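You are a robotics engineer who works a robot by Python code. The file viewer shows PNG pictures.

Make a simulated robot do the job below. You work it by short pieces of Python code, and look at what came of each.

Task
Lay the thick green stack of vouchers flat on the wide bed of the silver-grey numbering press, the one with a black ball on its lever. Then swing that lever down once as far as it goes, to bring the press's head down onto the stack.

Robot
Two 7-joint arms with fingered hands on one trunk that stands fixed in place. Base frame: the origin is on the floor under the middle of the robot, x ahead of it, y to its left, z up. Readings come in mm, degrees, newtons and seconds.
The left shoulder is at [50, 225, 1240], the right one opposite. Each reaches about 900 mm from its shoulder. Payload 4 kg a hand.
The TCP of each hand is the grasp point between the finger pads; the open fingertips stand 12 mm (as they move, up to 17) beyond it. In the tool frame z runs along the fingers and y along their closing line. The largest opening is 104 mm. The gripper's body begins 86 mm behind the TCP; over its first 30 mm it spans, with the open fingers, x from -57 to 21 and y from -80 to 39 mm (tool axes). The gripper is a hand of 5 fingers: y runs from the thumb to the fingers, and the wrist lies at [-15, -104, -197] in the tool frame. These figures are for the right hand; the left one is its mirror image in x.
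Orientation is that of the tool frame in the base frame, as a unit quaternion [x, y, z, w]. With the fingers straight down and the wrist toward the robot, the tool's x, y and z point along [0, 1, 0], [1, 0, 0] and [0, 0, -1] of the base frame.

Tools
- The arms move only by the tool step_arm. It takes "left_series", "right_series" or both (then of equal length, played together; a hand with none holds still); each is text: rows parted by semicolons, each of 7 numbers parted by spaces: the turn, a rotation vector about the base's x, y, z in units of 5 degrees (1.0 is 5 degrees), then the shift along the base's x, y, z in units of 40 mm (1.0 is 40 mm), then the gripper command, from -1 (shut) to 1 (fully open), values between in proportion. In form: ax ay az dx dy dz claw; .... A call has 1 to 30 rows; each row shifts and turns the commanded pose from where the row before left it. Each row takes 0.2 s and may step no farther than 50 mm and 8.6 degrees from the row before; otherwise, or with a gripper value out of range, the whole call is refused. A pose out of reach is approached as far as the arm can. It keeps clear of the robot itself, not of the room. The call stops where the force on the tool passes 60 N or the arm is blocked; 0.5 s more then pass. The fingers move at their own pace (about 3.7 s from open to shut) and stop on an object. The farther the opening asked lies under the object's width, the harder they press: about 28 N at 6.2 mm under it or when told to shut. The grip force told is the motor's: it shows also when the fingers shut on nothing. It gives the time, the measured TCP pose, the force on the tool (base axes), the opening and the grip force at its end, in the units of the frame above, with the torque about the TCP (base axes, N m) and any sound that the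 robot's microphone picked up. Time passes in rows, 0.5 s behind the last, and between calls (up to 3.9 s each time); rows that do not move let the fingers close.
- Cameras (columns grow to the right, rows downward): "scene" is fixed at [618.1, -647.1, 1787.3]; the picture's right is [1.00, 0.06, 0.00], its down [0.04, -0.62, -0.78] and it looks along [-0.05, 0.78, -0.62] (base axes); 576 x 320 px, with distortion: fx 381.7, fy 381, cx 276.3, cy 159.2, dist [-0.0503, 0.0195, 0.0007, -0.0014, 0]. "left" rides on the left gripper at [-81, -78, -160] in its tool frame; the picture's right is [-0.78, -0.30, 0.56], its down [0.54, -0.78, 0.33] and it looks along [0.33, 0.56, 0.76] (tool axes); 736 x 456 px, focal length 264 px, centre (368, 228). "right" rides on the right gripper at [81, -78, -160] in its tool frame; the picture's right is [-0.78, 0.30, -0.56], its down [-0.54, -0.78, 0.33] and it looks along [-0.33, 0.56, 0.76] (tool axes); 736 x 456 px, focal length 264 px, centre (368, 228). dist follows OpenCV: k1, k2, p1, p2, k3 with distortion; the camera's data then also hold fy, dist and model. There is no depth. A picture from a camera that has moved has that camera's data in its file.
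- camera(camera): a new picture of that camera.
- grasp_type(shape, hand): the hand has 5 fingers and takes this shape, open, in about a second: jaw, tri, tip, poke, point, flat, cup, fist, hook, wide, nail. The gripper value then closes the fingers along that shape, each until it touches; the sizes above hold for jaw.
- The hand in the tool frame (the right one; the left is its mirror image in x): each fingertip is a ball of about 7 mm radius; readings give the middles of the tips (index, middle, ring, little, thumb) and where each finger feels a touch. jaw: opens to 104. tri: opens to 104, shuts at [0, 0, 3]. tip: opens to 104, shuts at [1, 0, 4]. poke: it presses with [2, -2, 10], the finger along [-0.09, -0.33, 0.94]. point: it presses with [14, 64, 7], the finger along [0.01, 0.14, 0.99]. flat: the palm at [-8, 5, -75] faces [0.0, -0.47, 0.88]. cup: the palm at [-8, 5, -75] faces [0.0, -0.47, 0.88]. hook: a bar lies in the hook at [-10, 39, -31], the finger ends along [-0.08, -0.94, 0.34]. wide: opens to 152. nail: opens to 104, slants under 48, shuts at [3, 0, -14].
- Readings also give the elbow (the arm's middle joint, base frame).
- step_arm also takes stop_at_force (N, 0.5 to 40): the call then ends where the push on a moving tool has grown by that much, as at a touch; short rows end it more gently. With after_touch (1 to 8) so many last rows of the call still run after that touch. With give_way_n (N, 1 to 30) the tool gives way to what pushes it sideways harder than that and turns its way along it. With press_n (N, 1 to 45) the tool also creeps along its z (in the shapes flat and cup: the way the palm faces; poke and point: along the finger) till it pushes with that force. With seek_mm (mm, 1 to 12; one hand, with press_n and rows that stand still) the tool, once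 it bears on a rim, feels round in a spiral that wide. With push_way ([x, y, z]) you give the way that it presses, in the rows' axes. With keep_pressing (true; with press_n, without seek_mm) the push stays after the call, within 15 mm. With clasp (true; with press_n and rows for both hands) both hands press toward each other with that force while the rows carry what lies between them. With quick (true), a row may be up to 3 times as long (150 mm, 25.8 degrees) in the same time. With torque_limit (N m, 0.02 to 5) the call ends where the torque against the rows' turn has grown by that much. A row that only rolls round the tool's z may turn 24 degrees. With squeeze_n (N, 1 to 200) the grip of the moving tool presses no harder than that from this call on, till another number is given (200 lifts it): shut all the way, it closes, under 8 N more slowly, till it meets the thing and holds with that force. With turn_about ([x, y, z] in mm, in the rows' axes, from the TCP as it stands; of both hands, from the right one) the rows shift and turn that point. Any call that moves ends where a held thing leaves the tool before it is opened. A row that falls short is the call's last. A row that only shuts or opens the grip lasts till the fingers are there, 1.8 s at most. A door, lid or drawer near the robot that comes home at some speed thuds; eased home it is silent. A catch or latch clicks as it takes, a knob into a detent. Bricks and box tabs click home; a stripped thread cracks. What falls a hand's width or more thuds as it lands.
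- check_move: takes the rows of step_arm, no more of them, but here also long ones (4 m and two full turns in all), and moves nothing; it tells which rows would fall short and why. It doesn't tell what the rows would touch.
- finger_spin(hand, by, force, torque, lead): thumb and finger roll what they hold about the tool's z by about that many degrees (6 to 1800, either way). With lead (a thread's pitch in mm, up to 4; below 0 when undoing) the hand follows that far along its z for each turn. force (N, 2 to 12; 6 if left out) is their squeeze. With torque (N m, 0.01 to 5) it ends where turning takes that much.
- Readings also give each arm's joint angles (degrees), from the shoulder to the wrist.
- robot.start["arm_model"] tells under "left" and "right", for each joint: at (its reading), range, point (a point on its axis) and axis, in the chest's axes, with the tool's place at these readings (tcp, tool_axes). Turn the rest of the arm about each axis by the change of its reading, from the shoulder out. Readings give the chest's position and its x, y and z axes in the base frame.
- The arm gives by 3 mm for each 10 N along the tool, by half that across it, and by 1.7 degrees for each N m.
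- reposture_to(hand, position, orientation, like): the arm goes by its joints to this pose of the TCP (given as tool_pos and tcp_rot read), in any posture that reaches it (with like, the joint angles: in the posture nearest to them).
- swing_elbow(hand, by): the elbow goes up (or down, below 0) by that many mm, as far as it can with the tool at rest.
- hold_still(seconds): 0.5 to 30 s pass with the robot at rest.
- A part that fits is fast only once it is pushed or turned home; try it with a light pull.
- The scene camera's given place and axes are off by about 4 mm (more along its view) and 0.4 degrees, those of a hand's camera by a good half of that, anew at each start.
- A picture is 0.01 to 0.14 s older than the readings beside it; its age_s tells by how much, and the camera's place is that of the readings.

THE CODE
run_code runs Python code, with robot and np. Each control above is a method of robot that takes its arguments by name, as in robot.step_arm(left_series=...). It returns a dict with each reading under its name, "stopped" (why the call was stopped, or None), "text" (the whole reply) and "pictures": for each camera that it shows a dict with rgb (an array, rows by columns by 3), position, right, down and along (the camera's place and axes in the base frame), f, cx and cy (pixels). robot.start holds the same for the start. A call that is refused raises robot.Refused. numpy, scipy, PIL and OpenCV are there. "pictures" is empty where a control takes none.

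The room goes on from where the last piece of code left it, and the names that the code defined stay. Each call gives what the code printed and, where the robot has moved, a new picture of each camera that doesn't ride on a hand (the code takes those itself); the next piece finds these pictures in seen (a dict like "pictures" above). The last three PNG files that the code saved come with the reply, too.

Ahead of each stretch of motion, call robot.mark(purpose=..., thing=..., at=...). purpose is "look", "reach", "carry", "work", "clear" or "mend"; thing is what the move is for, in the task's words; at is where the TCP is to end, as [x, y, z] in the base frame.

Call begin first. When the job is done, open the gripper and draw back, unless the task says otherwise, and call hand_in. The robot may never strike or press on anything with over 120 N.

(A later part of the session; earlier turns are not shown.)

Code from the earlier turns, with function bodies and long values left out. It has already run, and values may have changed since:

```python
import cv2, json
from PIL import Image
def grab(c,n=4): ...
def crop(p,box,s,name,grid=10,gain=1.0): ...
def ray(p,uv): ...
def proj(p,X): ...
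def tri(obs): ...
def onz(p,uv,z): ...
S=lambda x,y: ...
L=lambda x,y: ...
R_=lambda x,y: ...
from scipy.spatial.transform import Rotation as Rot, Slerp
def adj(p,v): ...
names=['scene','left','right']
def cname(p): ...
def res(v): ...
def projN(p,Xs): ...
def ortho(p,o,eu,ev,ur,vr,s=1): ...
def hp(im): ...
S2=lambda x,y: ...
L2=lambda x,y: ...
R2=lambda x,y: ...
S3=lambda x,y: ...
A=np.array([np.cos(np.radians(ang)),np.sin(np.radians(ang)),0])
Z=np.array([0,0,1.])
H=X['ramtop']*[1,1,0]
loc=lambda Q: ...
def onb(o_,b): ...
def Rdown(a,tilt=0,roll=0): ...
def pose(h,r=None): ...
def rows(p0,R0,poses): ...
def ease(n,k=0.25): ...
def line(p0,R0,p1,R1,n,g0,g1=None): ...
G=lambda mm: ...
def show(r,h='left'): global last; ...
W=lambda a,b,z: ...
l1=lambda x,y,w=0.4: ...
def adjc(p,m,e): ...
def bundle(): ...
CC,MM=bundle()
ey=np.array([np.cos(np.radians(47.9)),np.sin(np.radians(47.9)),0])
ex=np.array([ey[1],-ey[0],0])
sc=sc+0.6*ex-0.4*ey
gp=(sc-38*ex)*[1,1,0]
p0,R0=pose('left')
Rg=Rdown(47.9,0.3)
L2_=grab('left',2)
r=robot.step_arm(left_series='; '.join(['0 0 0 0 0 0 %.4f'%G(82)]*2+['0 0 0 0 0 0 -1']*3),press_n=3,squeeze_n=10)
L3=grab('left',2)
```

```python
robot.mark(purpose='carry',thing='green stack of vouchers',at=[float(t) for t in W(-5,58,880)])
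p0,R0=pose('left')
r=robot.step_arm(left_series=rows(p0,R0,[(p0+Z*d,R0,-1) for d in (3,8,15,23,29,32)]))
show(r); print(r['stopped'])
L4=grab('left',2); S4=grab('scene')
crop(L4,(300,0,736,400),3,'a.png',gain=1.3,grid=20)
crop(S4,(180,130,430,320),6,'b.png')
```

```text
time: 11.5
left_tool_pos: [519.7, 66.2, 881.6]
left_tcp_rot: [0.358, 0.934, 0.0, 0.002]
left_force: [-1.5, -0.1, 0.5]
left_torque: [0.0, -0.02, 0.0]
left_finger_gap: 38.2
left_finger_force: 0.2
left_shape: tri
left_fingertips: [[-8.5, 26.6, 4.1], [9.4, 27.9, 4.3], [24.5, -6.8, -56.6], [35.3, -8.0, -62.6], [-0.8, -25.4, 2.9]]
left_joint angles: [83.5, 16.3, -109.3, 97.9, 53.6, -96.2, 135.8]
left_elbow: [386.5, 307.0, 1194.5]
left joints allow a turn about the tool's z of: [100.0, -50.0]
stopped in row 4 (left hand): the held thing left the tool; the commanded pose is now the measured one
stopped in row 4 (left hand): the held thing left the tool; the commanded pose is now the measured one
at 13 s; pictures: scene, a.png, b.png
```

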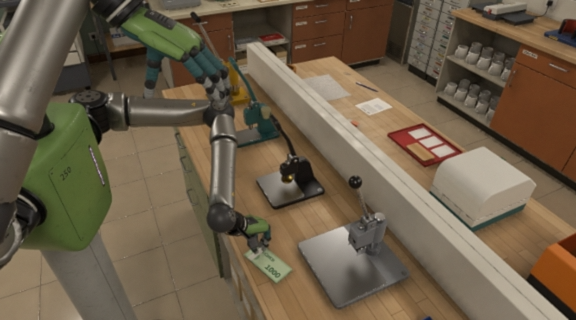

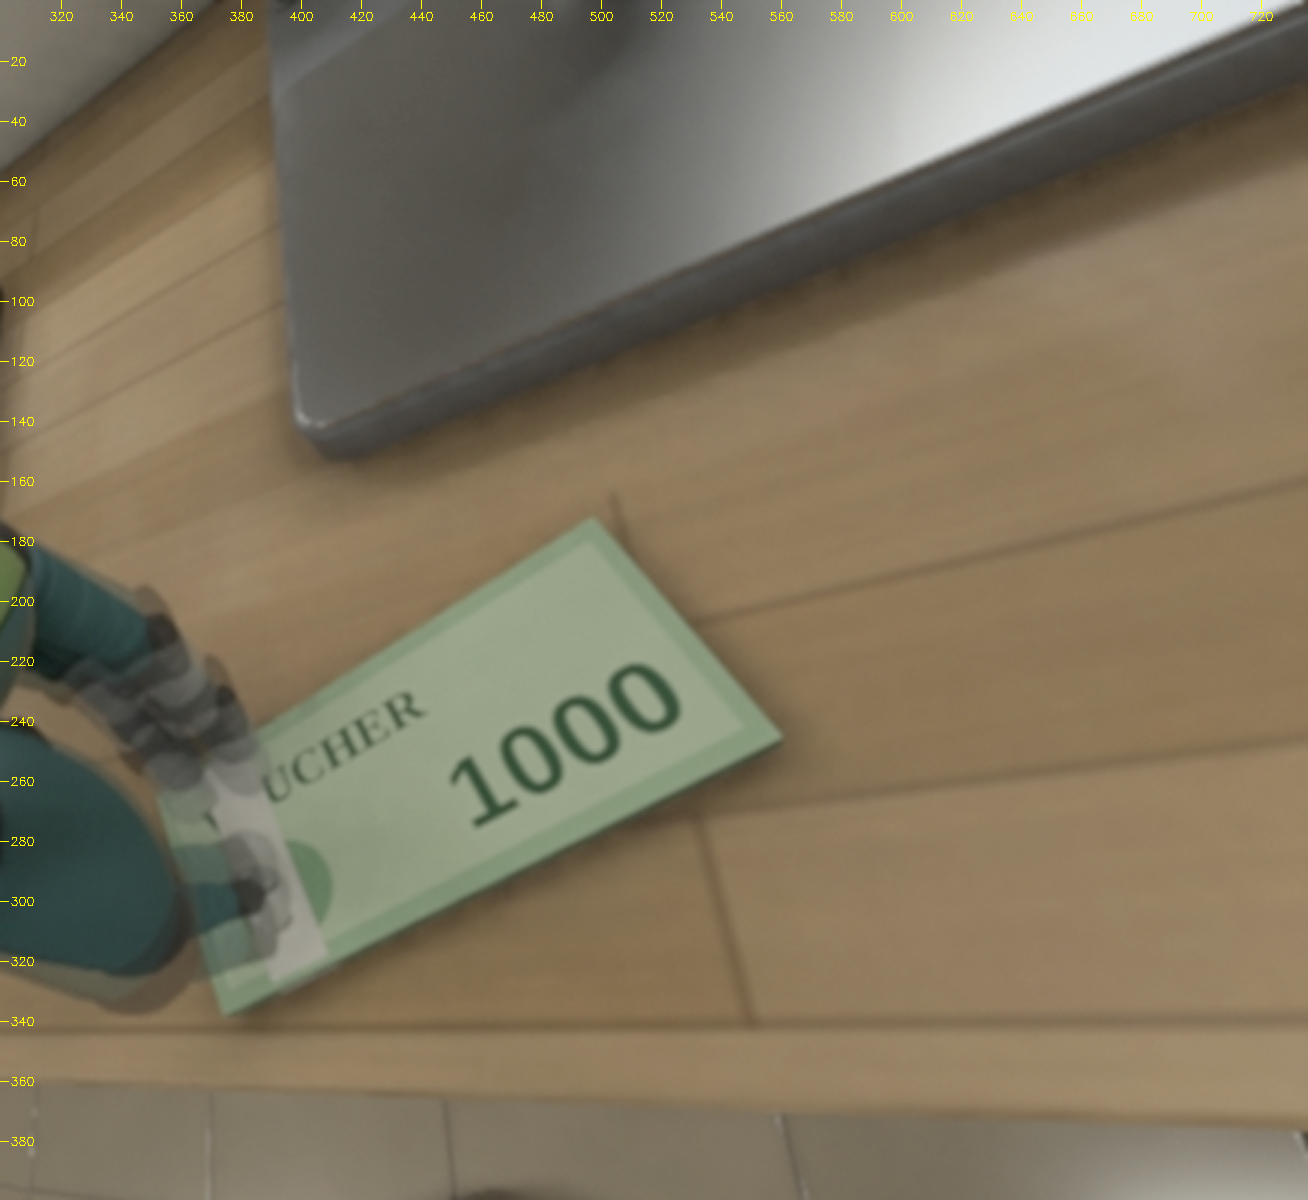

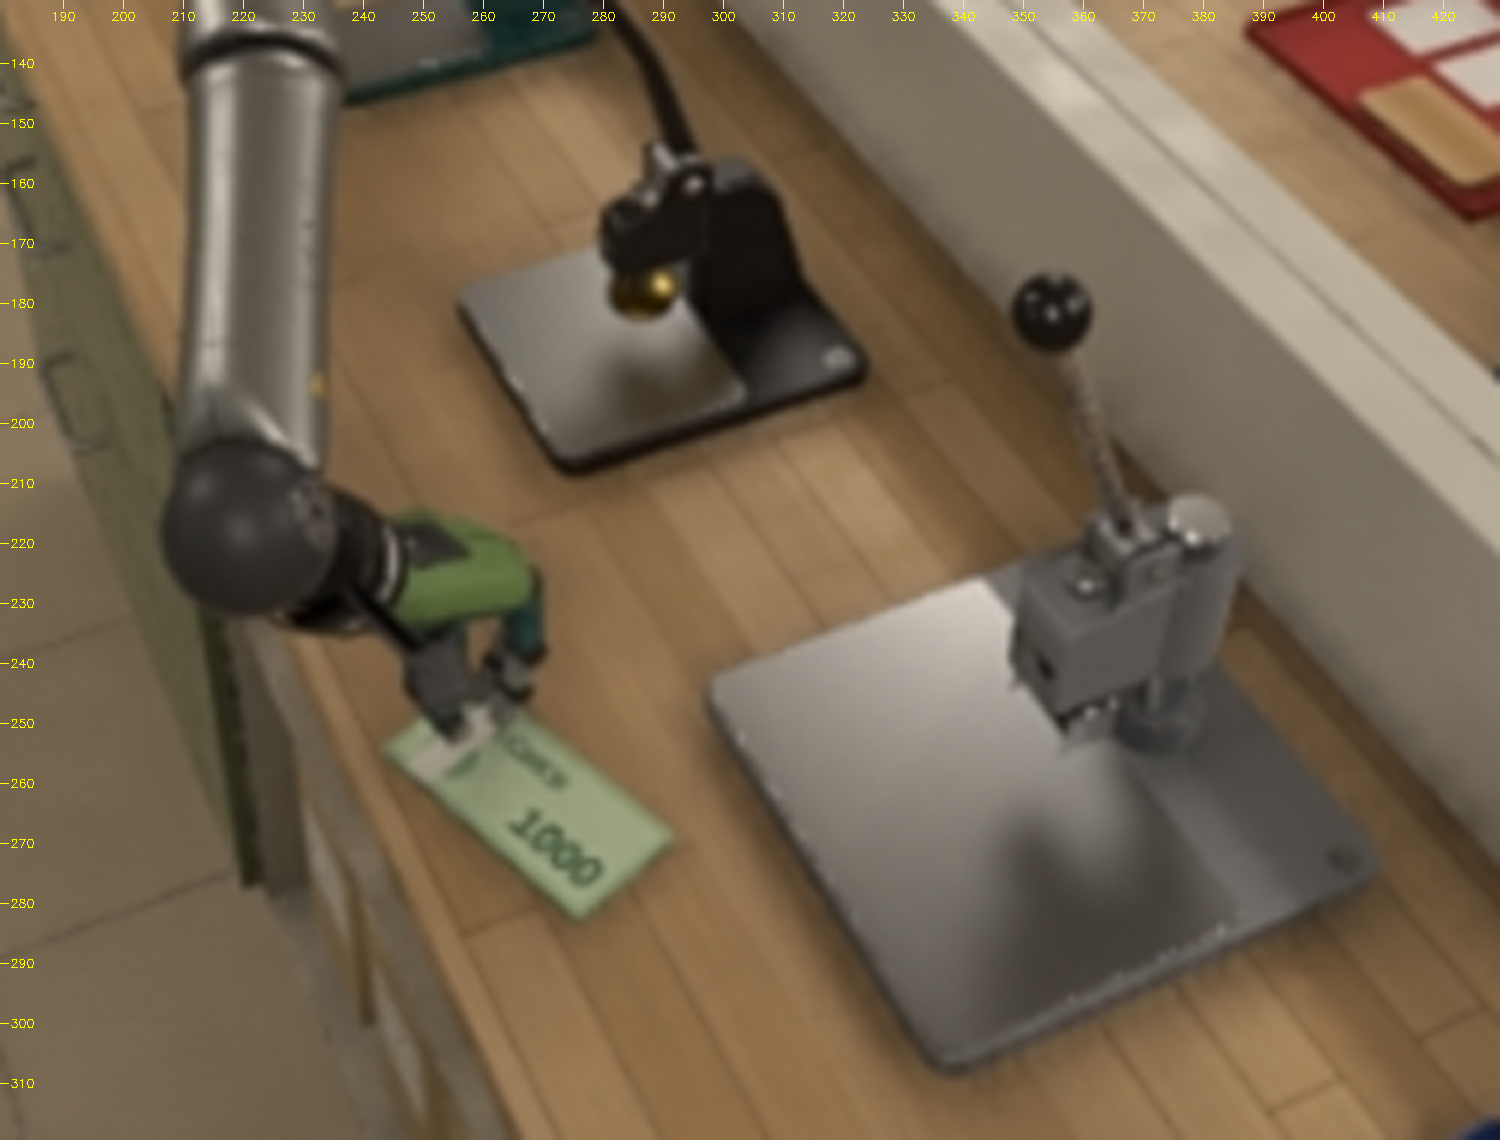

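```python
cal=lambda p,n='left': adjc(p,MM[names.index(n)],np.zeros(6))
r=robot.camera(camera='left'); print(r['text'])
L5=grab('left',6); C5=cal(L5); C3=cal(L3)
im=ortho(C5,(sc[0],sc[1],857.5),ex,-ey,(-85,85),(-45,45),8)
Image.fromarray((255*(im/255.)**0.7).astype(np.uint8)).save('a.png')
crop(L5,(360,290,440,350),16,'b.png',gain=1.4)
def gray(im,s1,s2):
    g=im.astype(np.float32).mean(2); return cv2.GaussianBlur(g,(0,0),s1)-cv2.GaussianBlur(g,(0,0),s2)
from scipy.optimize import minimize
def shift(ref,other,z,ur,vr,maskf,sref):
    s=2
    a=gray(cv2.GaussianBlur(ortho(ref,(sc[0],sc[1],z),ex,ey,ur,vr,s),(0,0),sref*s),1,10)
    U,Vv=np.meshgrid(np.arange(ur[0],ur[1],1/s),np.arange(vr[0],vr[1],1/s)); m=maskf(U,Vv)
    def f(d):
        b=gray(ortho(other,(sc[0]+d[0],sc[1]+d[1],z),ex,ey,ur,vr,s),1,10)
        return -np.corrcoef(a[m],b[m])[0,1]
    o=minimize(f,[0,0],method='Nelder-Mead',options=dict(initial_simplex=[[0,0],[1.5,0],[0,1.5]],xatol=0.02,fatol=1e-4))
    return o.x,round(-o.fun,2)
top=lambda U,Vv:(abs(U)<62)&(abs(Vv)<26)
def tab(U,Vv):
    aa=(sc-H)@A+U*(ex@A)+Vv*(ey@A)
    return ((abs(U)>86)|(abs(Vv)>50))&(aa>-298)&(aa<-160)&(U>-20)
for n in ['S','R0','L0','L1']:
    v_=(sc-CC[n]['position']); print(n,'slope',v_[:2]/-v_[2])
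    sr=0.2 if n=='L1' else 1.8
    for z in (856,858,860): print('  top',z,shift(C5,CC[n],z,(-20,80),(-45,45),top,sr))
    for z in (850,852): print('  tab',z,shift(C5,CC[n],z,(-30,180),(-110,110),tab,sr))
```

```text
taken
S slope [-0.08  0.74]
  top 856 (array([-0.62, -0.73]), np.float64(0.95))
  top 858 (array([-0.05, -1.55]), np.float64(0.95))
  top 860 (array([ 0.48, -2.38]), np.float64(0.94))
  tab 850 (array([-0.48, -0.99]), np.float64(0.07))
  tab 852 (array([-0.05, -2.22]), np.float64(0.06))
R0 slope [0.23 0.12]
  top 856 (array([ 0.07, -0.2 ]), np.float64(0.97))
  top 858 (array([-0.01,  0.24]), np.float64(0.97))
  top 860 (array([-0.06,  0.64]), np.float64(0.96))
  tab 850 (array([ 0.39, -0.98]), np.float64(0.18))
  tab 852 (array([ 0.15, -0.95]), np.float64(0.18))
L0 slope [ 0.15 -0.13]
  top 856 (array([-0.66, -0.2 ]), np.float64(0.96))
  top 858 (array([-0.58,  0.73]), np.float64(0.96))
  top 860 (array([-0.48,  1.65]), np.float64(0.96))
  tab 850 (array([-0.89, -0.31]), np.float64(0.19))
  tab 852 (array([-1.01,  0.38]), np.float64(0.18))
L1 slope [0.09 0.39]
  top 856 (array([-0.35, -0.92]), np.float64(1.0))
  top 858 (array([-0.24, -0.84]), np.float64(1.0))
  top 860 (array([-0.14, -0.79]), np.float64(1.0))
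  tab 850 (array([-5.96,  9.35]), np.float64(0.08))
  tab 852 (array([-5.7 ,  9.12]), np.float64(0.08))
at 13 s; pictures: a.png, b.png
```

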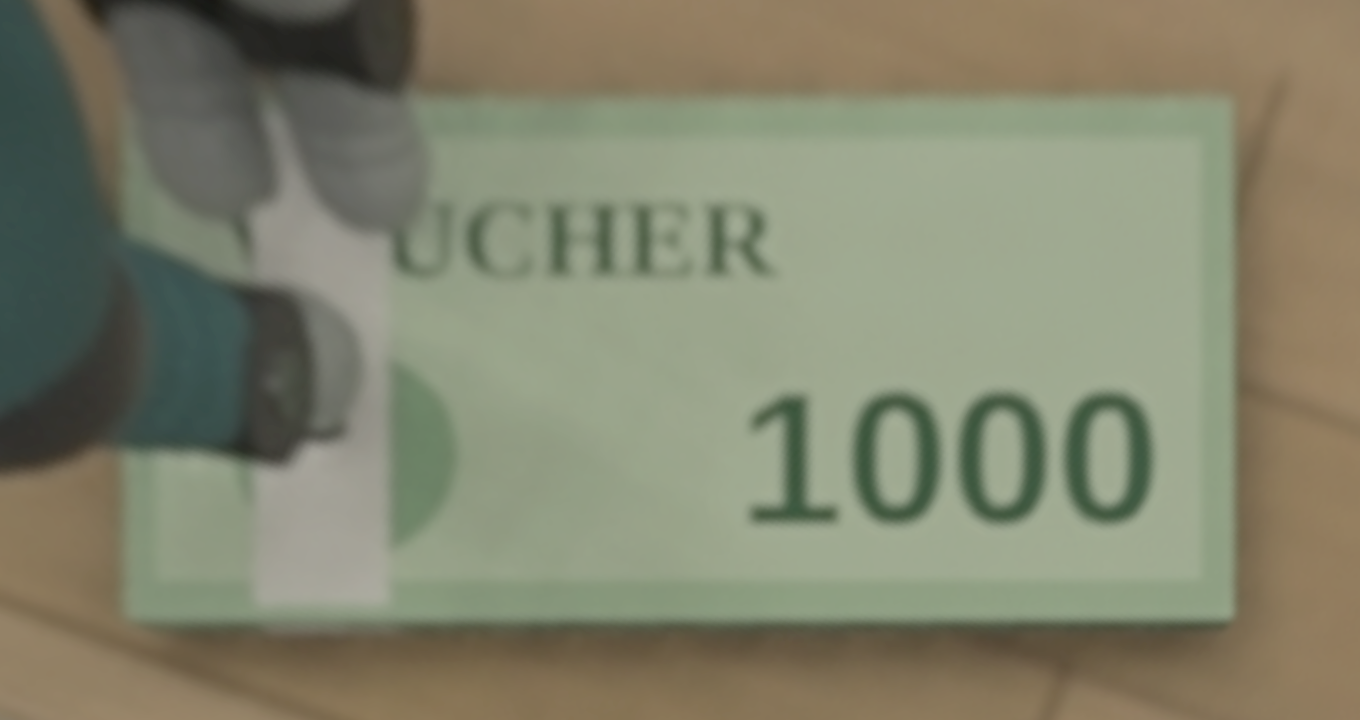

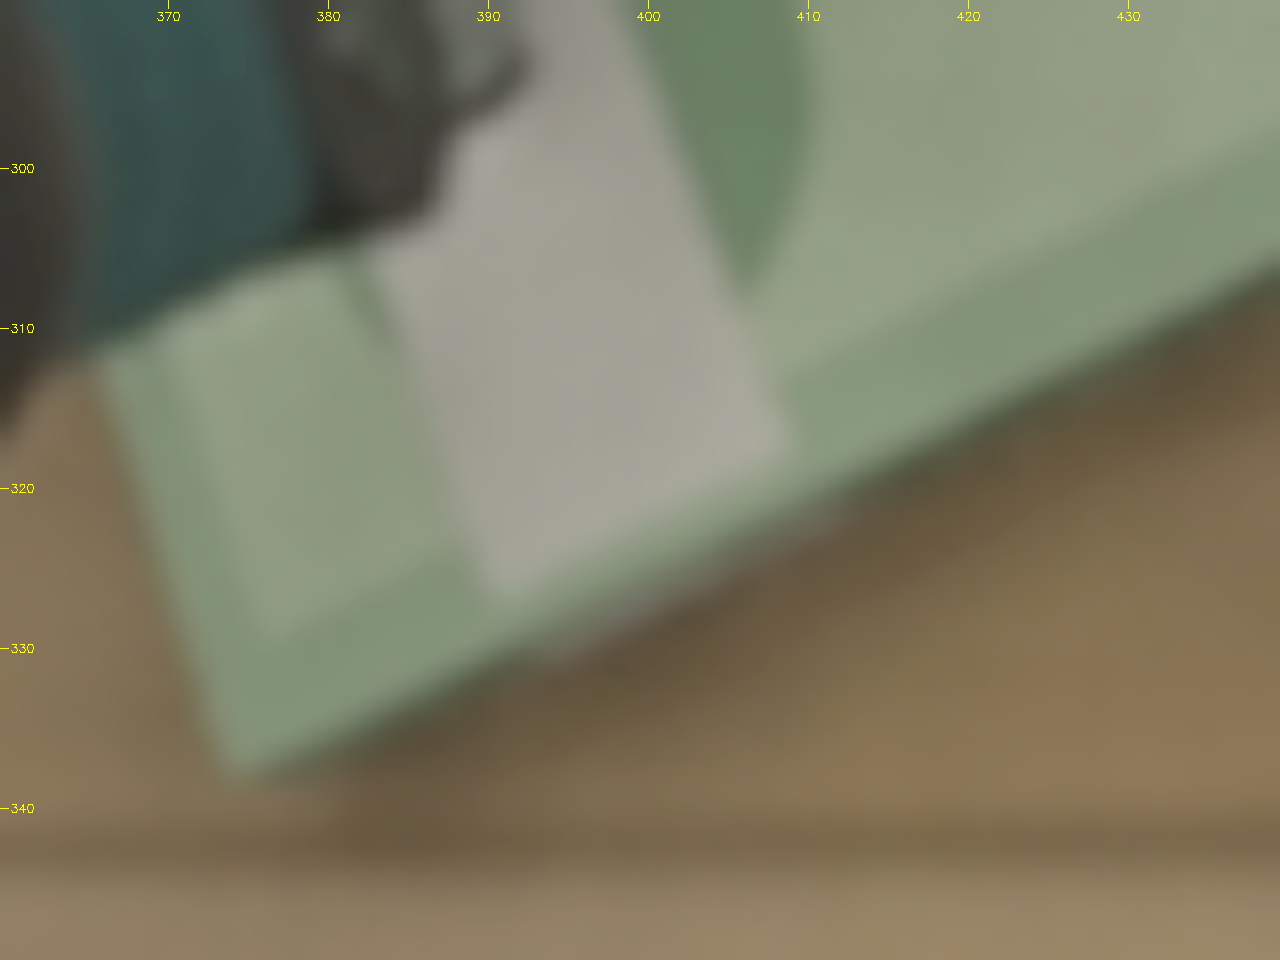

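```python
g=L5['rgb'].astype(float); sat=g[...,0]-g[...,2]
E=[]
for u in range(300,730,20):
    col=sat[350:390,u-3:u+4].mean(1); dcol=np.convolve(col,[1,1,0,-1,-1],'same')[3:-3]
    i=dcol.argmin(); E.append(onz(C5,(u,353+i),851))
E=np.array(E); print(np.array([loc(e)[:2] for e in E]).T)
k=np.polyfit([loc(e)[1] for e in E],[loc(e)[0] for e in E],1); print(k)
# stack now
sc2=sc+ex*((122+1234)/16-85)+ey*(45-(96+622)/16); print(sc2,loc(sc2))
p0,R0=pose('left')
for a_ in (98,105,112,118):
  for b_ in (100,150):
    cen=W(np.polyval(k,b_)+15,b_,864); Rr=Rdown(a_,0.8); tp=cen+Rr.apply([42,0,0])
    t=robot.check_move(left_series=rows(p0,R0,line(p0,R0,tp,Rr,10,0.3)))['text']
    print(a_,b_,tp,t[:300])
crop(L5,(0,0,736,456),2,'a.png',grid=50)
```

```text
[[-306.2  -306.63 -306.28 -306.66 -307.01 -307.34 -307.02 -307.31 -307.58
  -307.84 -307.54 -307.78 -308.   -308.21 -308.4  -308.14 -308.32 -308.5
  -308.66 -308.42 -308.58 -308.73]
 [ 237.6   212.97  190.81  170.67  152.35  135.6   120.17  106.01   92.93
    80.81   69.45   58.96   49.16   39.99   31.39   23.17   15.56    8.38
     1.6    -4.95  -11.03  -16.8 ]]
[   0.01 -308.5 ]
[546.78  40.41 855.4 ] [-235.85   99.14  855.4 ]
98 100 [454.8    8.68 864.  ] every row is in reach
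left fingertips at the last pose, as now bent (base frame): [[463.0, 19.0, 861.0], [445.0, 18.0, 861.0], [431.0, -3.0, 921.0], [421.0, -5.0, 927.0], [457.0, -1.0, 862.0]]
98 150 [431.73  53.04 864.  ] left hand would fall short: row 8, 9 (row 8: joint 6, 7 at its end (1 is at the shoulder); short by 8.0 mm and 4.0 degrees; another posture of the arm reaches the last pose)
left fingertips at the last pose, as now bent (base frame): [[439.0, 64.0, 861.0], [421.0, 63.0, 861.0], [408.0, 42.0, 921.0],
105 100 [455.82   3.66 864.  ] left hand would fall short: row 10 (row 10: joint 3, 7 at its end (1 is at the shoulder); short by 4.0 mm and 2.0 degrees; another posture of the arm reaches the last pose)
left fingertips at the last pose, as now bent (base frame): [[462.0, 15.0, 861.0], [444.0, 12.0, 861.0], [434.0, -10.0, 921.0],
105 150 [432.75  48.02 864.  ] left hand would fall short: row 8, 9 (row 8: joint 3, 7 at its end (1 is at the shoulder); short by 8.0 mm and 4.0 degrees; another posture of the arm reaches the last pose)
left fingertips at the last pose, as now bent (base frame): [[439.0, 59.0, 861.0], [421.0, 56.0, 861.0], [411.0, 34.0, 921.0],
112 100 [457.45  -1.21 864.  ] left hand would fall short: row 9 (row 9: joint 3, 7 at its end (1 is at the shoulder); short by 9.0 mm and 5.0 degrees; another posture of the arm reaches the last pose)
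left fingertips at the last pose, as now bent (base frame): [[463.0, 10.0, 861.0], [445.0, 6.0, 861.0], [437.0, -18.0, 921.0], [4
112 150 [434.38  43.16 864.  ] left hand would fall short: row 8, 9 (row 8: joint 3, 7 at its end (1 is at the shoulder); short by 12.0 mm and 8.0 degrees; another posture of the arm reaches the last pose)
left fingertips at the last pose, as now bent (base frame): [[440.0, 55.0, 861.0], [422.0, 50.0, 861.0], [414.0, 27.0, 921.0]
118 100 [459.31  -5.19 864.  ] left hand would fall short: row 8, 9, 10 (row 8: joint 3, 7 at its end (1 is at the shoulder); short by 6.0 mm and 4.0 degrees; another posture of the arm reaches the last pose)
left fingertips at the last pose, as now bent (base frame): [[463.0, 7.0, 861.0], [446.0, 0.0, 861.0], [441.0, -24.0, 921.
118 150 [436.24  39.17 864.  ] left hand would fall short: row 7, 8, 9, 10 (row 7: joint 3, 7 at its end (1 is at the shoulder); short by 4.0 mm and 2.0 degrees; another posture of the arm reaches the last pose)
left fingertips at the last pose, as now bent (base frame): [[440.0, 51.0, 861.0], [423.0, 45.0, 861.0], [418.0, 20.0,
at 13 s; pictures: scene, a.png
```

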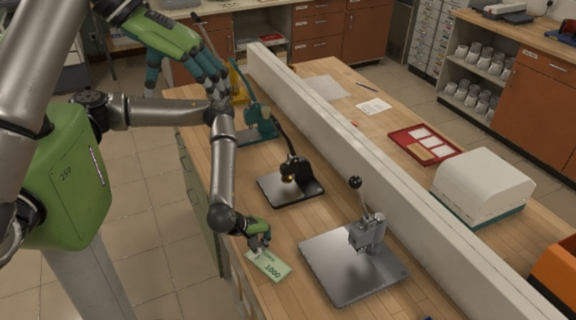

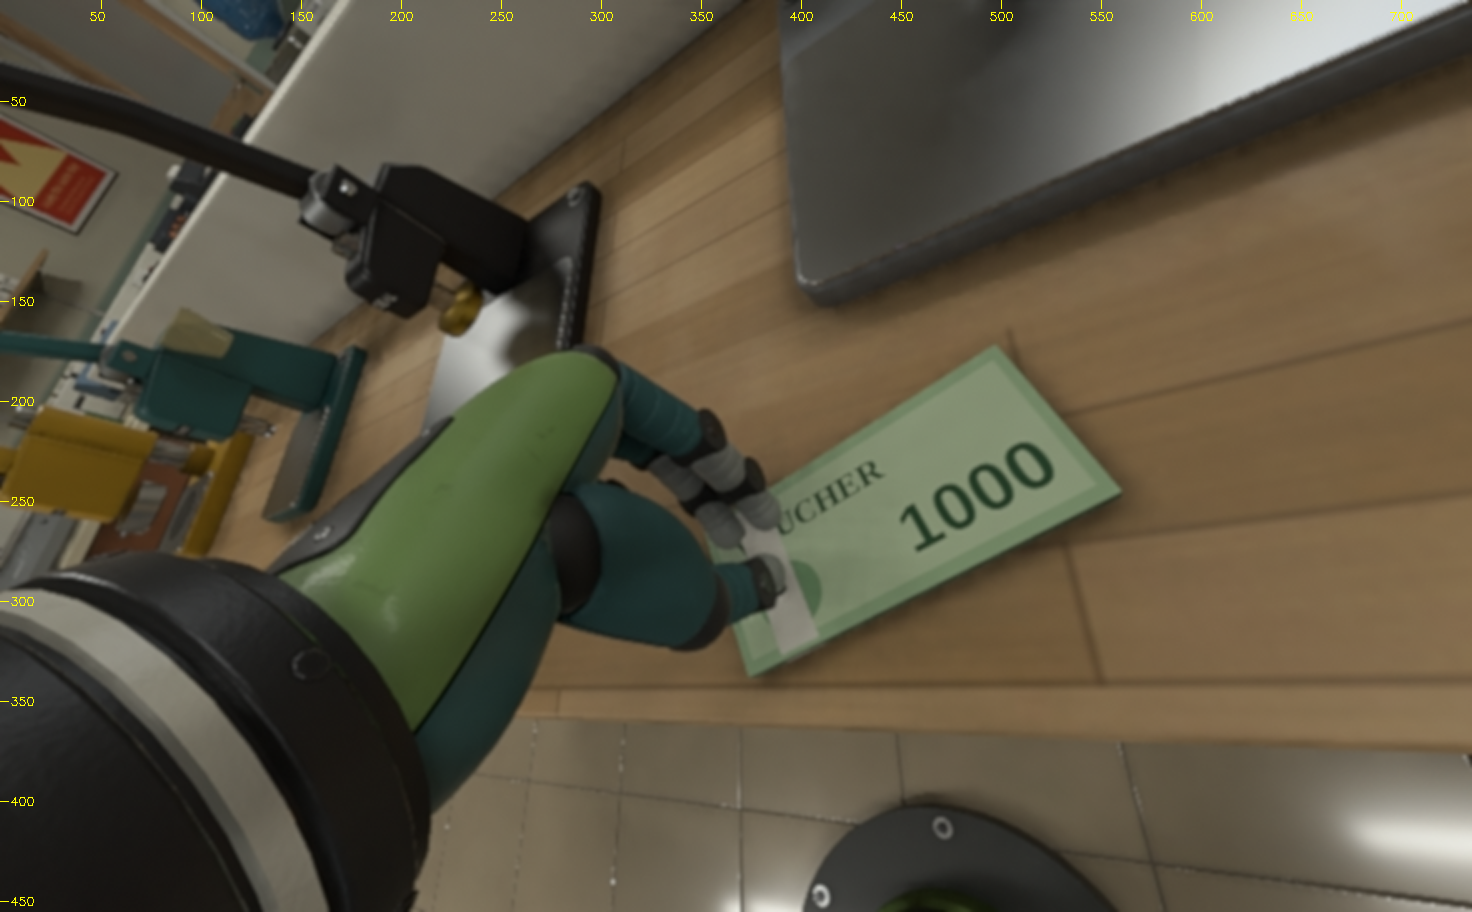

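```python
for a_ in (100,104,108,112):
  for b_ in (80,50,20):
    cen=W(np.polyval(k,b_)+14,b_,864); Rr=Rdown(a_,0.8); tp=cen+Rr.apply([44,0,0])
    t=robot.check_move(left_series=rows(p0,R0,line(p0,R0,tp,Rr,16,0.3)+[(tp-6*Z,Rr,.3),(tp+30*Z,Rr,.3)]))['text']
    idx=loc(tp+Rr.apply([-9.5,43,4]))
    print(a_,b_,tp,'index beyond edge',round(np.polyval(k,idx[1])-idx[0],1),t.split('\n')[0][:200])
```

```text
100 80 [461.41 -11.33 864.  ] index beyond edge 6.0 every row is in reach
100 50 [475.25 -37.94 864.  ] index beyond edge 6.0 every row is in reach
100 20 [489.09 -64.56 864.  ] index beyond edge 6.0 every row is in reach
104 80 [462.04 -14.33 864.  ] index beyond edge 9.5 every row is in reach
104 50 [475.89 -40.95 864.  ] index beyond edge 9.5 every row is in reach
104 20 [489.73 -67.57 864.  ] index beyond edge 9.5 every row is in reach
108 80 [462.89 -17.28 864.  ] index beyond edge 12.9 left hand would fall short: row 15 (row 15: joint 2, 3, 7 at its end (1 is at the shoulder); short by 3.0 mm and 2.0 degrees; another posture of the arm reaches the last pose)
108 50 [476.73 -43.9  864.  ] index beyond edge 12.9 left hand would fall short: row 17 (row 17: the arm would meet the robot's body; short by 5.0 mm and 0.0 degrees; another posture of the arm reaches the last pose)
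108 20 [490.58 -70.52 864.  ] index beyond edge 12.9 left hand would fall short: row 15, 18 (row 15: joint 6, 7 at its end (1 is at the shoulder); short by 3.0 mm and 2.0 degrees; another posture of the arm reaches the last pose)
112 80 [463.94 -20.17 864.  ] index beyond edge 16.2 left hand would fall short: row 14 (row 14: joint 2, 3, 7 at its end (1 is at the shoulder); short by 4.0 mm and 3.0 degrees; another posture of the arm reaches the last pose)
112 50 [477.79 -46.79 864.  ] index beyond edge 16.2 left hand would fall short: row 14, 15, 17 (row 14: the arm would meet the robot's body; short by 4.0 mm and 2.0 degrees; another posture of the arm reaches the last pose)
112 20 [491.63 -73.4  864.  ] index beyond edge 16.2 left hand would fall short: row 14, 16, 18 (row 14: joint 6, 7 at its end (1 is at the shoulder); short by 7.0 mm and 3.0 degrees; another posture of the arm reaches the last pose)
at 13 s; pictures: scene
```

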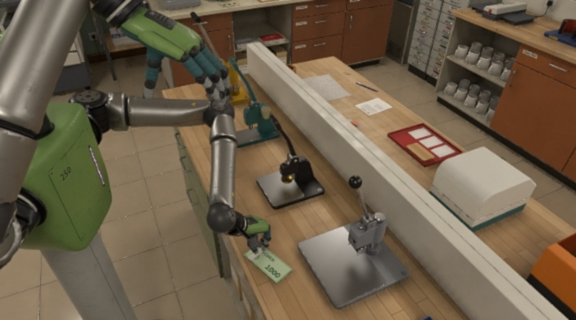

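```python
gp=(sc2-48*ex)*[1,1,0]
robot.mark(purpose='mend',thing='green stack of vouchers',at=[float(gp[0]),float(gp[1]),864])
p0,R0=pose('left')
Rg=Rdown(47.9,0.8)
ps=[(p0,R0,G(78))]+line(p0,R0,gp+876*Z,Rg,5,G(78))
ps+=[(gp+z*Z,Rg,G(78)) for z in (870,866,864.3,863.8)]
ps+=[(gp+863.8*Z,Rg,G(64))]
r=robot.step_arm(left_series=rows(p0,R0,ps),squeeze_n=4)
cmd=(gp+863.8*Z,Rg)
show(r); print(r['stopped'],cmd[0])
L6=grab('left',2)
crop(L6,(300,120,660,400),4,'a.png',gain=1.3)
```

```text
time: 16.4
left_tool_pos: [511.3, 73.6, 863.7]
left_tcp_rot: [0.359, 0.933, 0.006, 0.003]
left_force: [0.2, 0.2, -0.2]
left_torque: [0.02, 0.02, -0.05]
left_finger_gap: 63.8
left_finger_force: 0.1
left_shape: tri
left_fingertips: [[-8.8, 40.2, 4.1], [9.0, 39.1, 3.7], [25.0, -6.9, -55.7], [36.3, -8.1, -62.8], [0.0, -38.6, 2.5]]
left_joint angles: [81.6, 16.7, -110.6, 98.8, 51.2, -96.1, 137.5]
left_elbow: [387.0, 309.7, 1185.6]
left joints allow a turn about the tool's z of: [110.0, -50.0]
None [511.17  72.59 863.8 ]
at 16 s; pictures: scene, a.png
```

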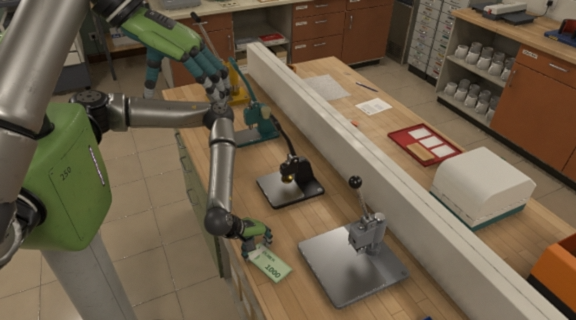

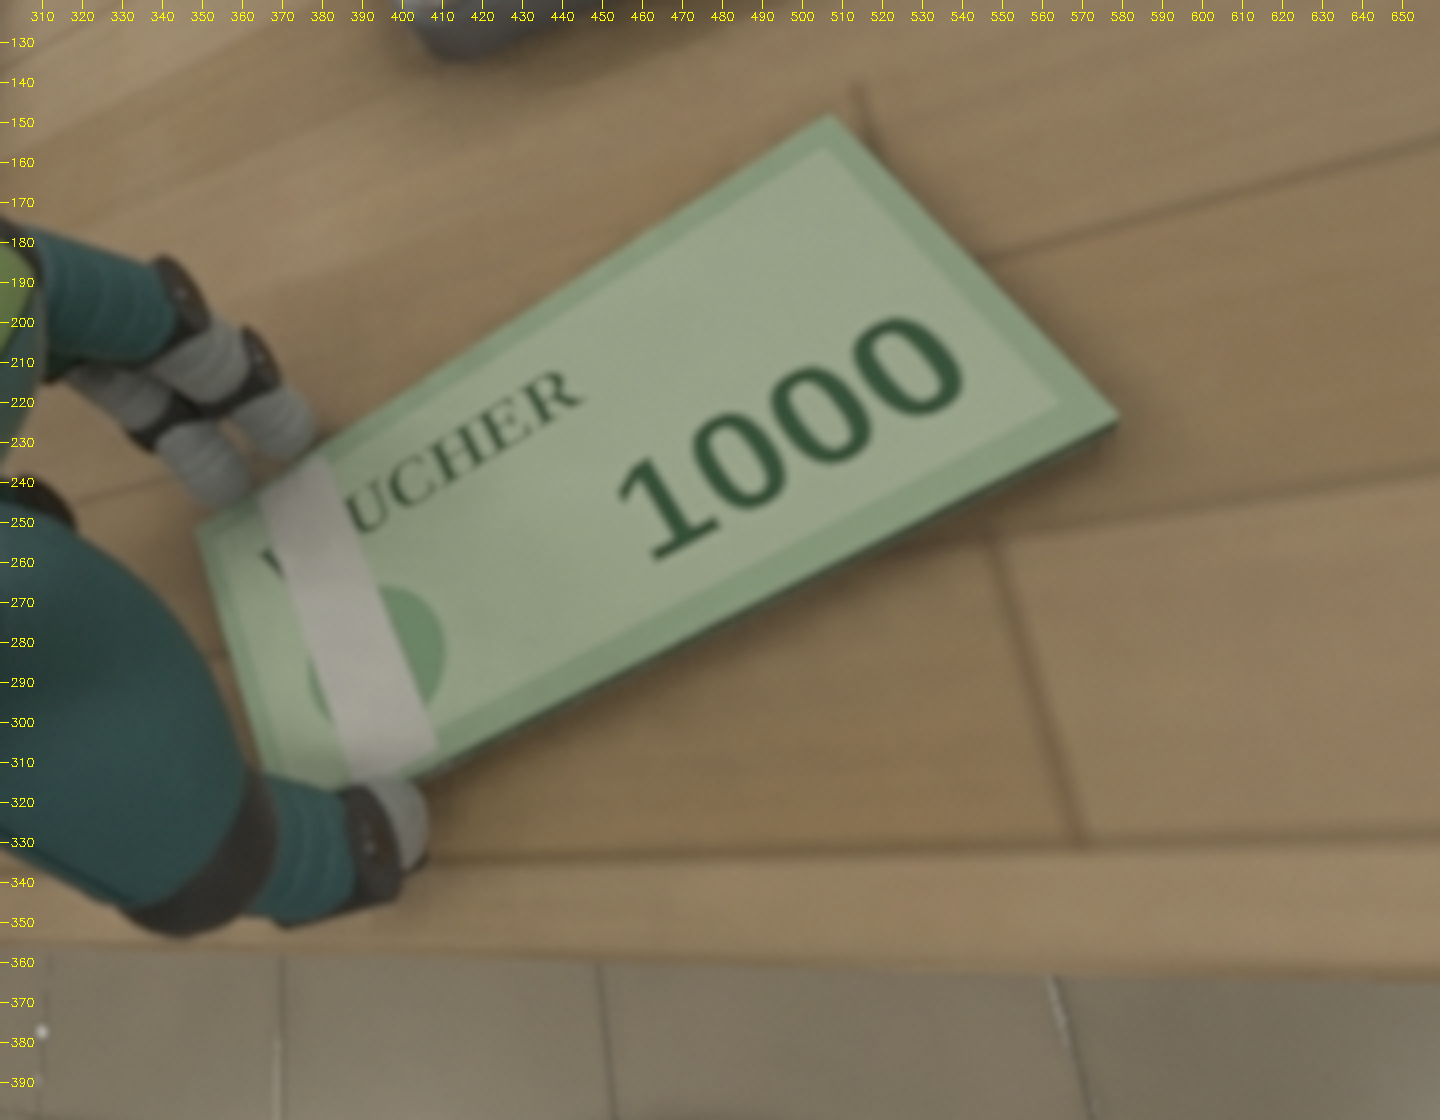

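```python
piv=(sc2+97*ex)*[1,1,0]
def arc(t,z=863.3):
    Q=Rot.from_rotvec([0,0,np.radians(t)]); return piv+Q.apply(gp-piv)+z*Z, Q*Rg
for t in (40,53,54):
    p_,R__=arc(t); c_=loc(p_+R__.apply([-48,0,0])); i_=loc(p_+R__.apply([-9.5,43,4])); print(t,p_,'margin',c_[0]-np.polyval(k,c_[1]),'index',np.polyval(k,i_[1])-i_[0])
ps=[(*arc(0),G(60.9))]+[(*arc(40*s),G(60.9)) for s in ease(12)]
t=robot.check_move(left_series=rows(*cmd,ps+[(*arc(40+14*s),G(60.9)) for s in ease(6)]+[(*arc(54,857),G(60.9))]))['text']; print(t)
if t.startswith('every'):
    robot.mark(purpose='work',thing='green stack of vouchers',at=[float(t) for t in arc(54)[0]])
    r=robot.step_arm(left_series=rows(*cmd,ps)); cmd=arc(40)
    show(r); print(r['stopped'],cmd[0])
    L7=grab('left',2)
    crop(L7,(260,80,700,420),3,'a.png',gain=1.3,grid=20)
```

```text
40 [473.85 -19.31 863.3 ] margin 21.13289018682866 index -8.900961890918893
53 [476.37 -52.04 863.3 ] margin 12.523599334734513 index 12.09294174253506
54 [476.87 -54.52 863.3 ] margin 12.054694430032157 index 13.469985652645619
every row is in reach
left fingertips at the last pose, as now bent (base frame): [[478.0, -13.0, 854.0], [460.0, -18.0, 854.0], [454.0, -67.0, 913.0], [444.0, -70.0, 919.0], [485.0, -93.0, 854.0]]
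time: 19.4
left_tool_pos: [475.4, -18.4, 864.3]
left_tcp_rot: [0.02, 1.0, 0.009, 0.001]
left_force: [0.4, 0.7, 0.7]
left_torque: [0.06, 0.03, 0.01]
left_finger_gap: 62.0
left_finger_force: 0.1
left_shape: tri
left_fingertips: [[-8.8, 38.4, 3.8], [9.5, 38.1, 5.0], [25.1, -6.9, -55.3], [36.3, -8.1, -62.8], [0.0, -38.6, 2.5]]
left_touch: [[-8.6, 34.3, 9.2], [9.6, 34.2, 9.2], -, -, -]
left_joint angles: [74.0, -3.2, -100.8, 74.4, 69.1, -113.9, 167.7]
left_elbow: [385.7, 187.0, 1140.3]
left joints allow a turn about the tool's z of: [160.0, 0.0]
None [473.85 -19.31 863.3 ]
at 19 s; pictures: scene, a.png
```

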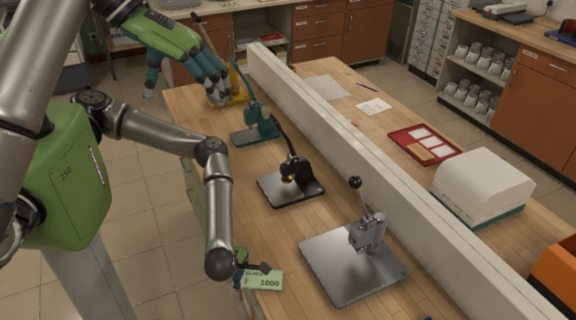

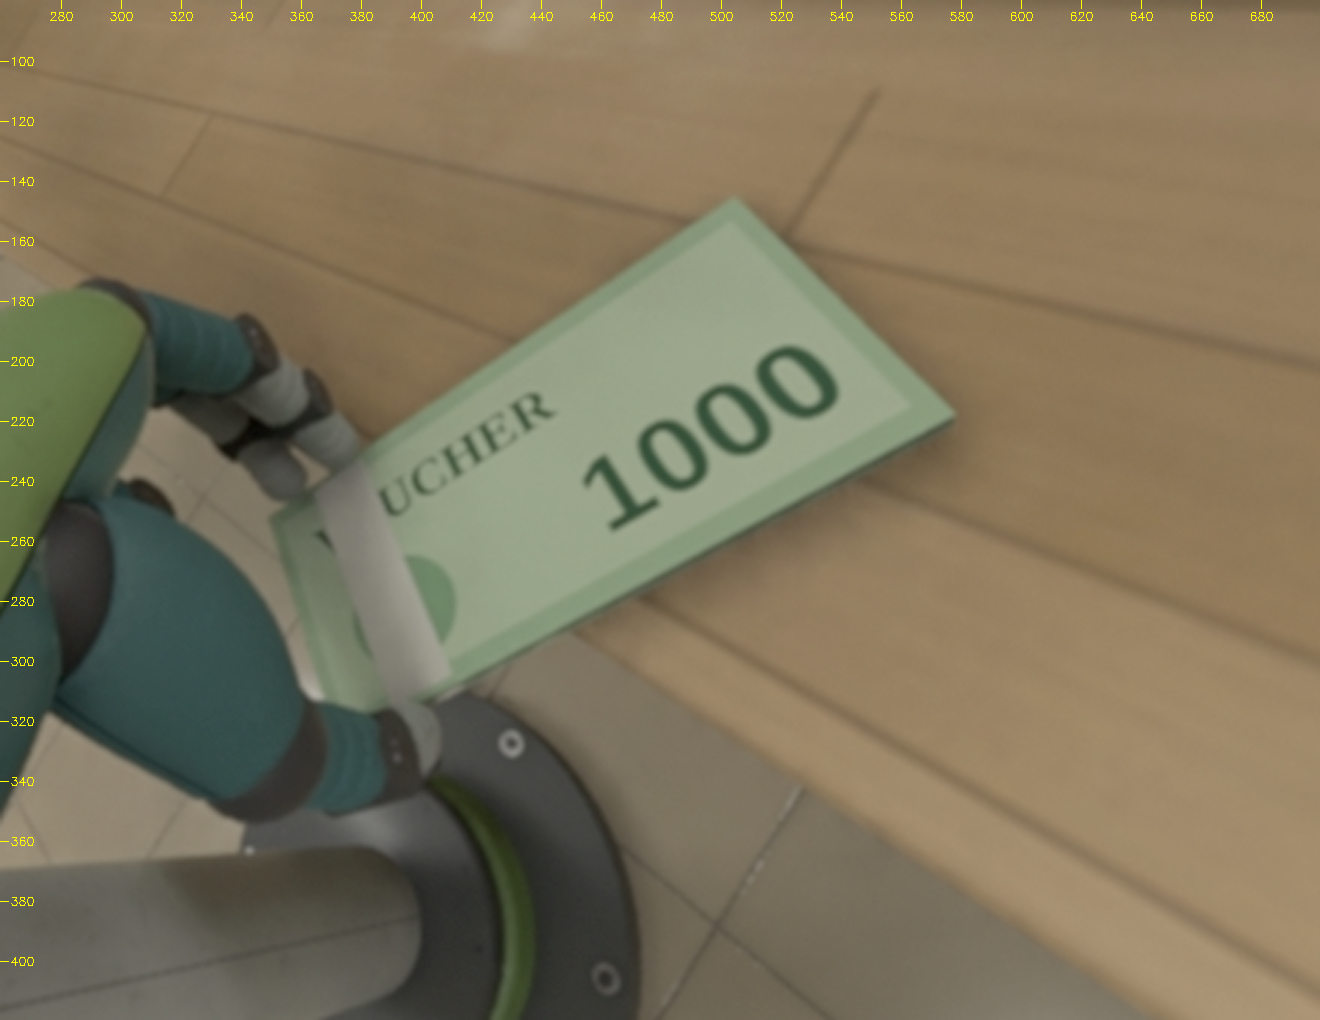

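```python
def findstack(p,z):
    g=p['rgb'].astype(float); return g
C7=cal(L7)
q=lambda x,y,z=855.6:onz(C7,(260+x/3-.5,80+y/3-.5),z)
c1,c2,c3=q(267,518),q(737,196),q(957,413)
cen=(c1+c3)/2; print(cen,loc(cen),np.linalg.norm(c2-c1),np.linalg.norm(c3-c2),np.degrees(np.arctan2(*(c2-c1)[[1,0]])))
print('edge',loc(q(575,632,851)),loc(q(1140,1012,851)),loc(q(10,258,851)))
p_,R__=pose('left'); print('in tool',R__.inv().apply(cen-p_))
ps=[(*arc(40+14*s,863.0),G(60.9)) for s in ease(6)]
print(robot.check_move(left_series=rows(*cmd,ps+[(*arc(54,857),G(60.9)),(*arc(54,880),G(60.9))]))['text'])
```

```text
[522.59 -17.17 855.6 ] [-284.28   59.7   855.6 ] 141.38500640248196 65.87833371466577 -1.439812211763298
edge [-308.88   34.49  851.  ] [-309.97  -57.9   851.  ] [-307.46  359.62  851.  ]
in tool [-47.09   2.96   8.83]
every row is in reach
left fingertips at the last pose, as now bent (base frame): [[478.0, -15.0, 877.0], [461.0, -19.0, 877.0], [454.0, -67.0, 935.0], [444.0, -70.0, 942.0], [485.0, -93.0, 877.0]]
at 19 s; pictures: scene
```

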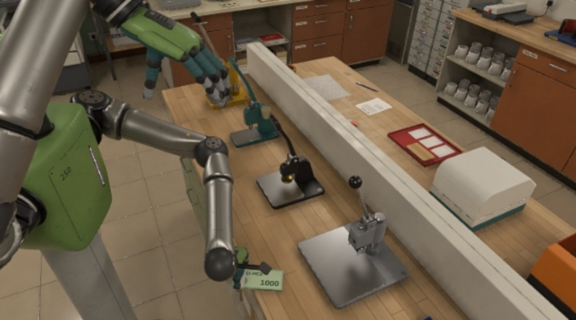

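```python
r=robot.step_arm(left_series=rows(*cmd,ps)); cmd=arc(54,863.0)
show(r); print(r['stopped'],cmd[0])
L8=grab('left',2)
crop(L8,(260,80,700,420),3,'a.png',gain=1.3,grid=20)
p_,R__=pose('left'); print((R__*cmd[1].inv()).as_rotvec(degrees=True))
i_=loc(p_+R__.apply([-9.5,43,4])); print('index',np.polyval(k,i_[1])-i_[0])
```

```text
time: 21.6
left_tool_pos: [478.1, -53.8, 863.6]
left_tcp_rot: [-0.103, 0.995, 0.008, 0.001]
left_force: [-0.2, 0.2, 0.6]
left_torque: [0.02, -0.02, 0.0]
left_finger_gap: 62.1
left_finger_force: 0.1
left_shape: tri
left_fingertips: [[-8.8, 38.4, 3.8], [9.5, 38.1, 5.0], [25.1, -6.9, -55.3], [36.3, -8.1, -62.8], [0.0, -38.6, 2.5]]
left_touch: [[-8.9, 34.1, 9.4], -, -, -, -]
left_joint angles: [94.0, -21.6, -135.7, 59.6, 116.3, -90.7, 172.5]
left_elbow: [367.3, 82.1, 1248.5]
left joints allow a turn about the tool's z of: [330.0, 0.0]
None [476.87 -54.52 863.  ]
[ 0.14 -0.18 -0.08]
index 11.975578657930953
at 22 s; pictures: scene, a.png
```

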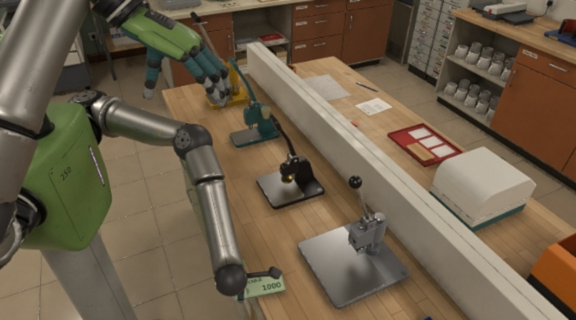

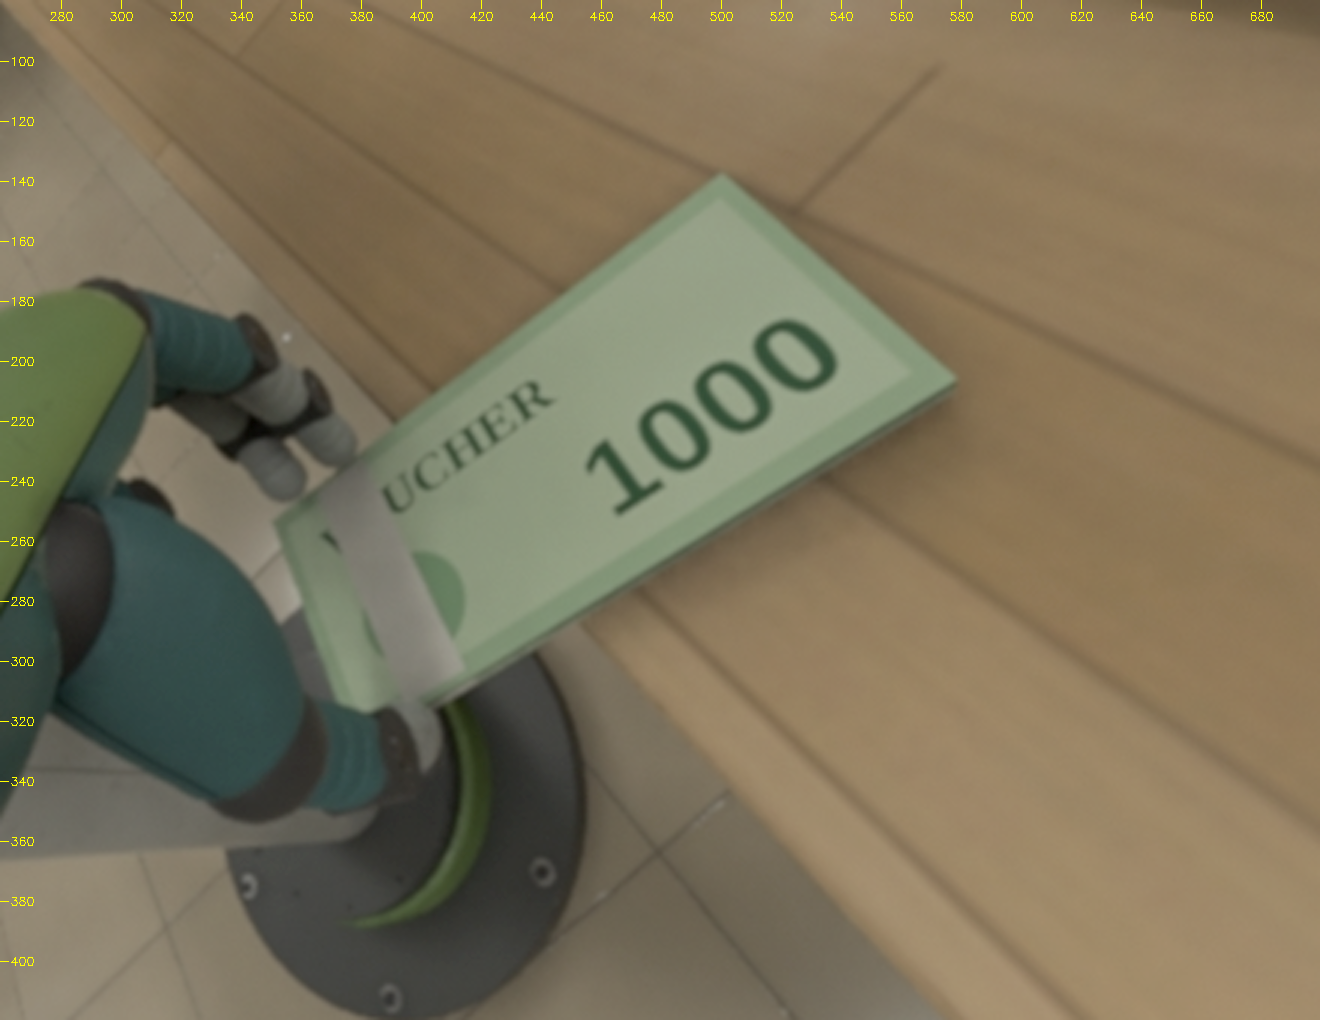

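```python
robot.mark(purpose='reach',thing='green stack of vouchers',at=[478,-54,857.5])
r=robot.step_arm(left_series='0 0 0 0 0 0 %.4f'%G(76)); show(r)
L9=grab('left',3); C9=cal(L9)
crop(L9,(260,80,700,420),3,'a.png',gain=1.3,grid=20)
p_,R__=pose('left')
e1=-Rdown(101.9).apply([1,0,0]); e2=Rdown(101.9).apply([0,1,0])
im=ortho(C9,(p_[0],p_[1],855.6),e1,-e2,(-40,140),(-60,60),8)
im=np.ascontiguousarray((255*(im/255.)**0.7).astype(np.uint8))
for t,rad in zip(np.array(r['left_fingertips'])[[0,1,4]],(7,7,8)):
    cv2.circle(im,(int((-t[0]+40)*8),int((60-t[1])*8)),rad*8,(255,0,0),1)
Image.fromarray(im).save('b.png')
```

```text
time: 22.4
left_tool_pos: [477.9, -53.8, 863.4]
left_tcp_rot: [-0.103, 0.995, 0.008, 0.0]
left_force: [-0.8, 0.5, 0.5]
left_mean force: [-0.14, -0.14, 0.34]
left_torque: [-0.01, -0.01, 0.0]
left_finger_gap: 77.6
left_finger_force: 0.0
left_shape: tri
left_fingertips: [[-8.7, 45.8, 4.1], [9.0, 45.4, 3.3], [25.1, -6.9, -55.3], [36.3, -8.1, -62.8], [0.1, -46.0, 3.2]]
left_joint angles: [94.0, -21.5, -135.7, 59.7, 116.2, -90.7, 172.5]
left_elbow: [367.3, 82.1, 1248.5]
left joints allow a turn about the tool's z of: [330.0, 0.0]
at 22 s; pictures: scene, a.png, b.png
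```

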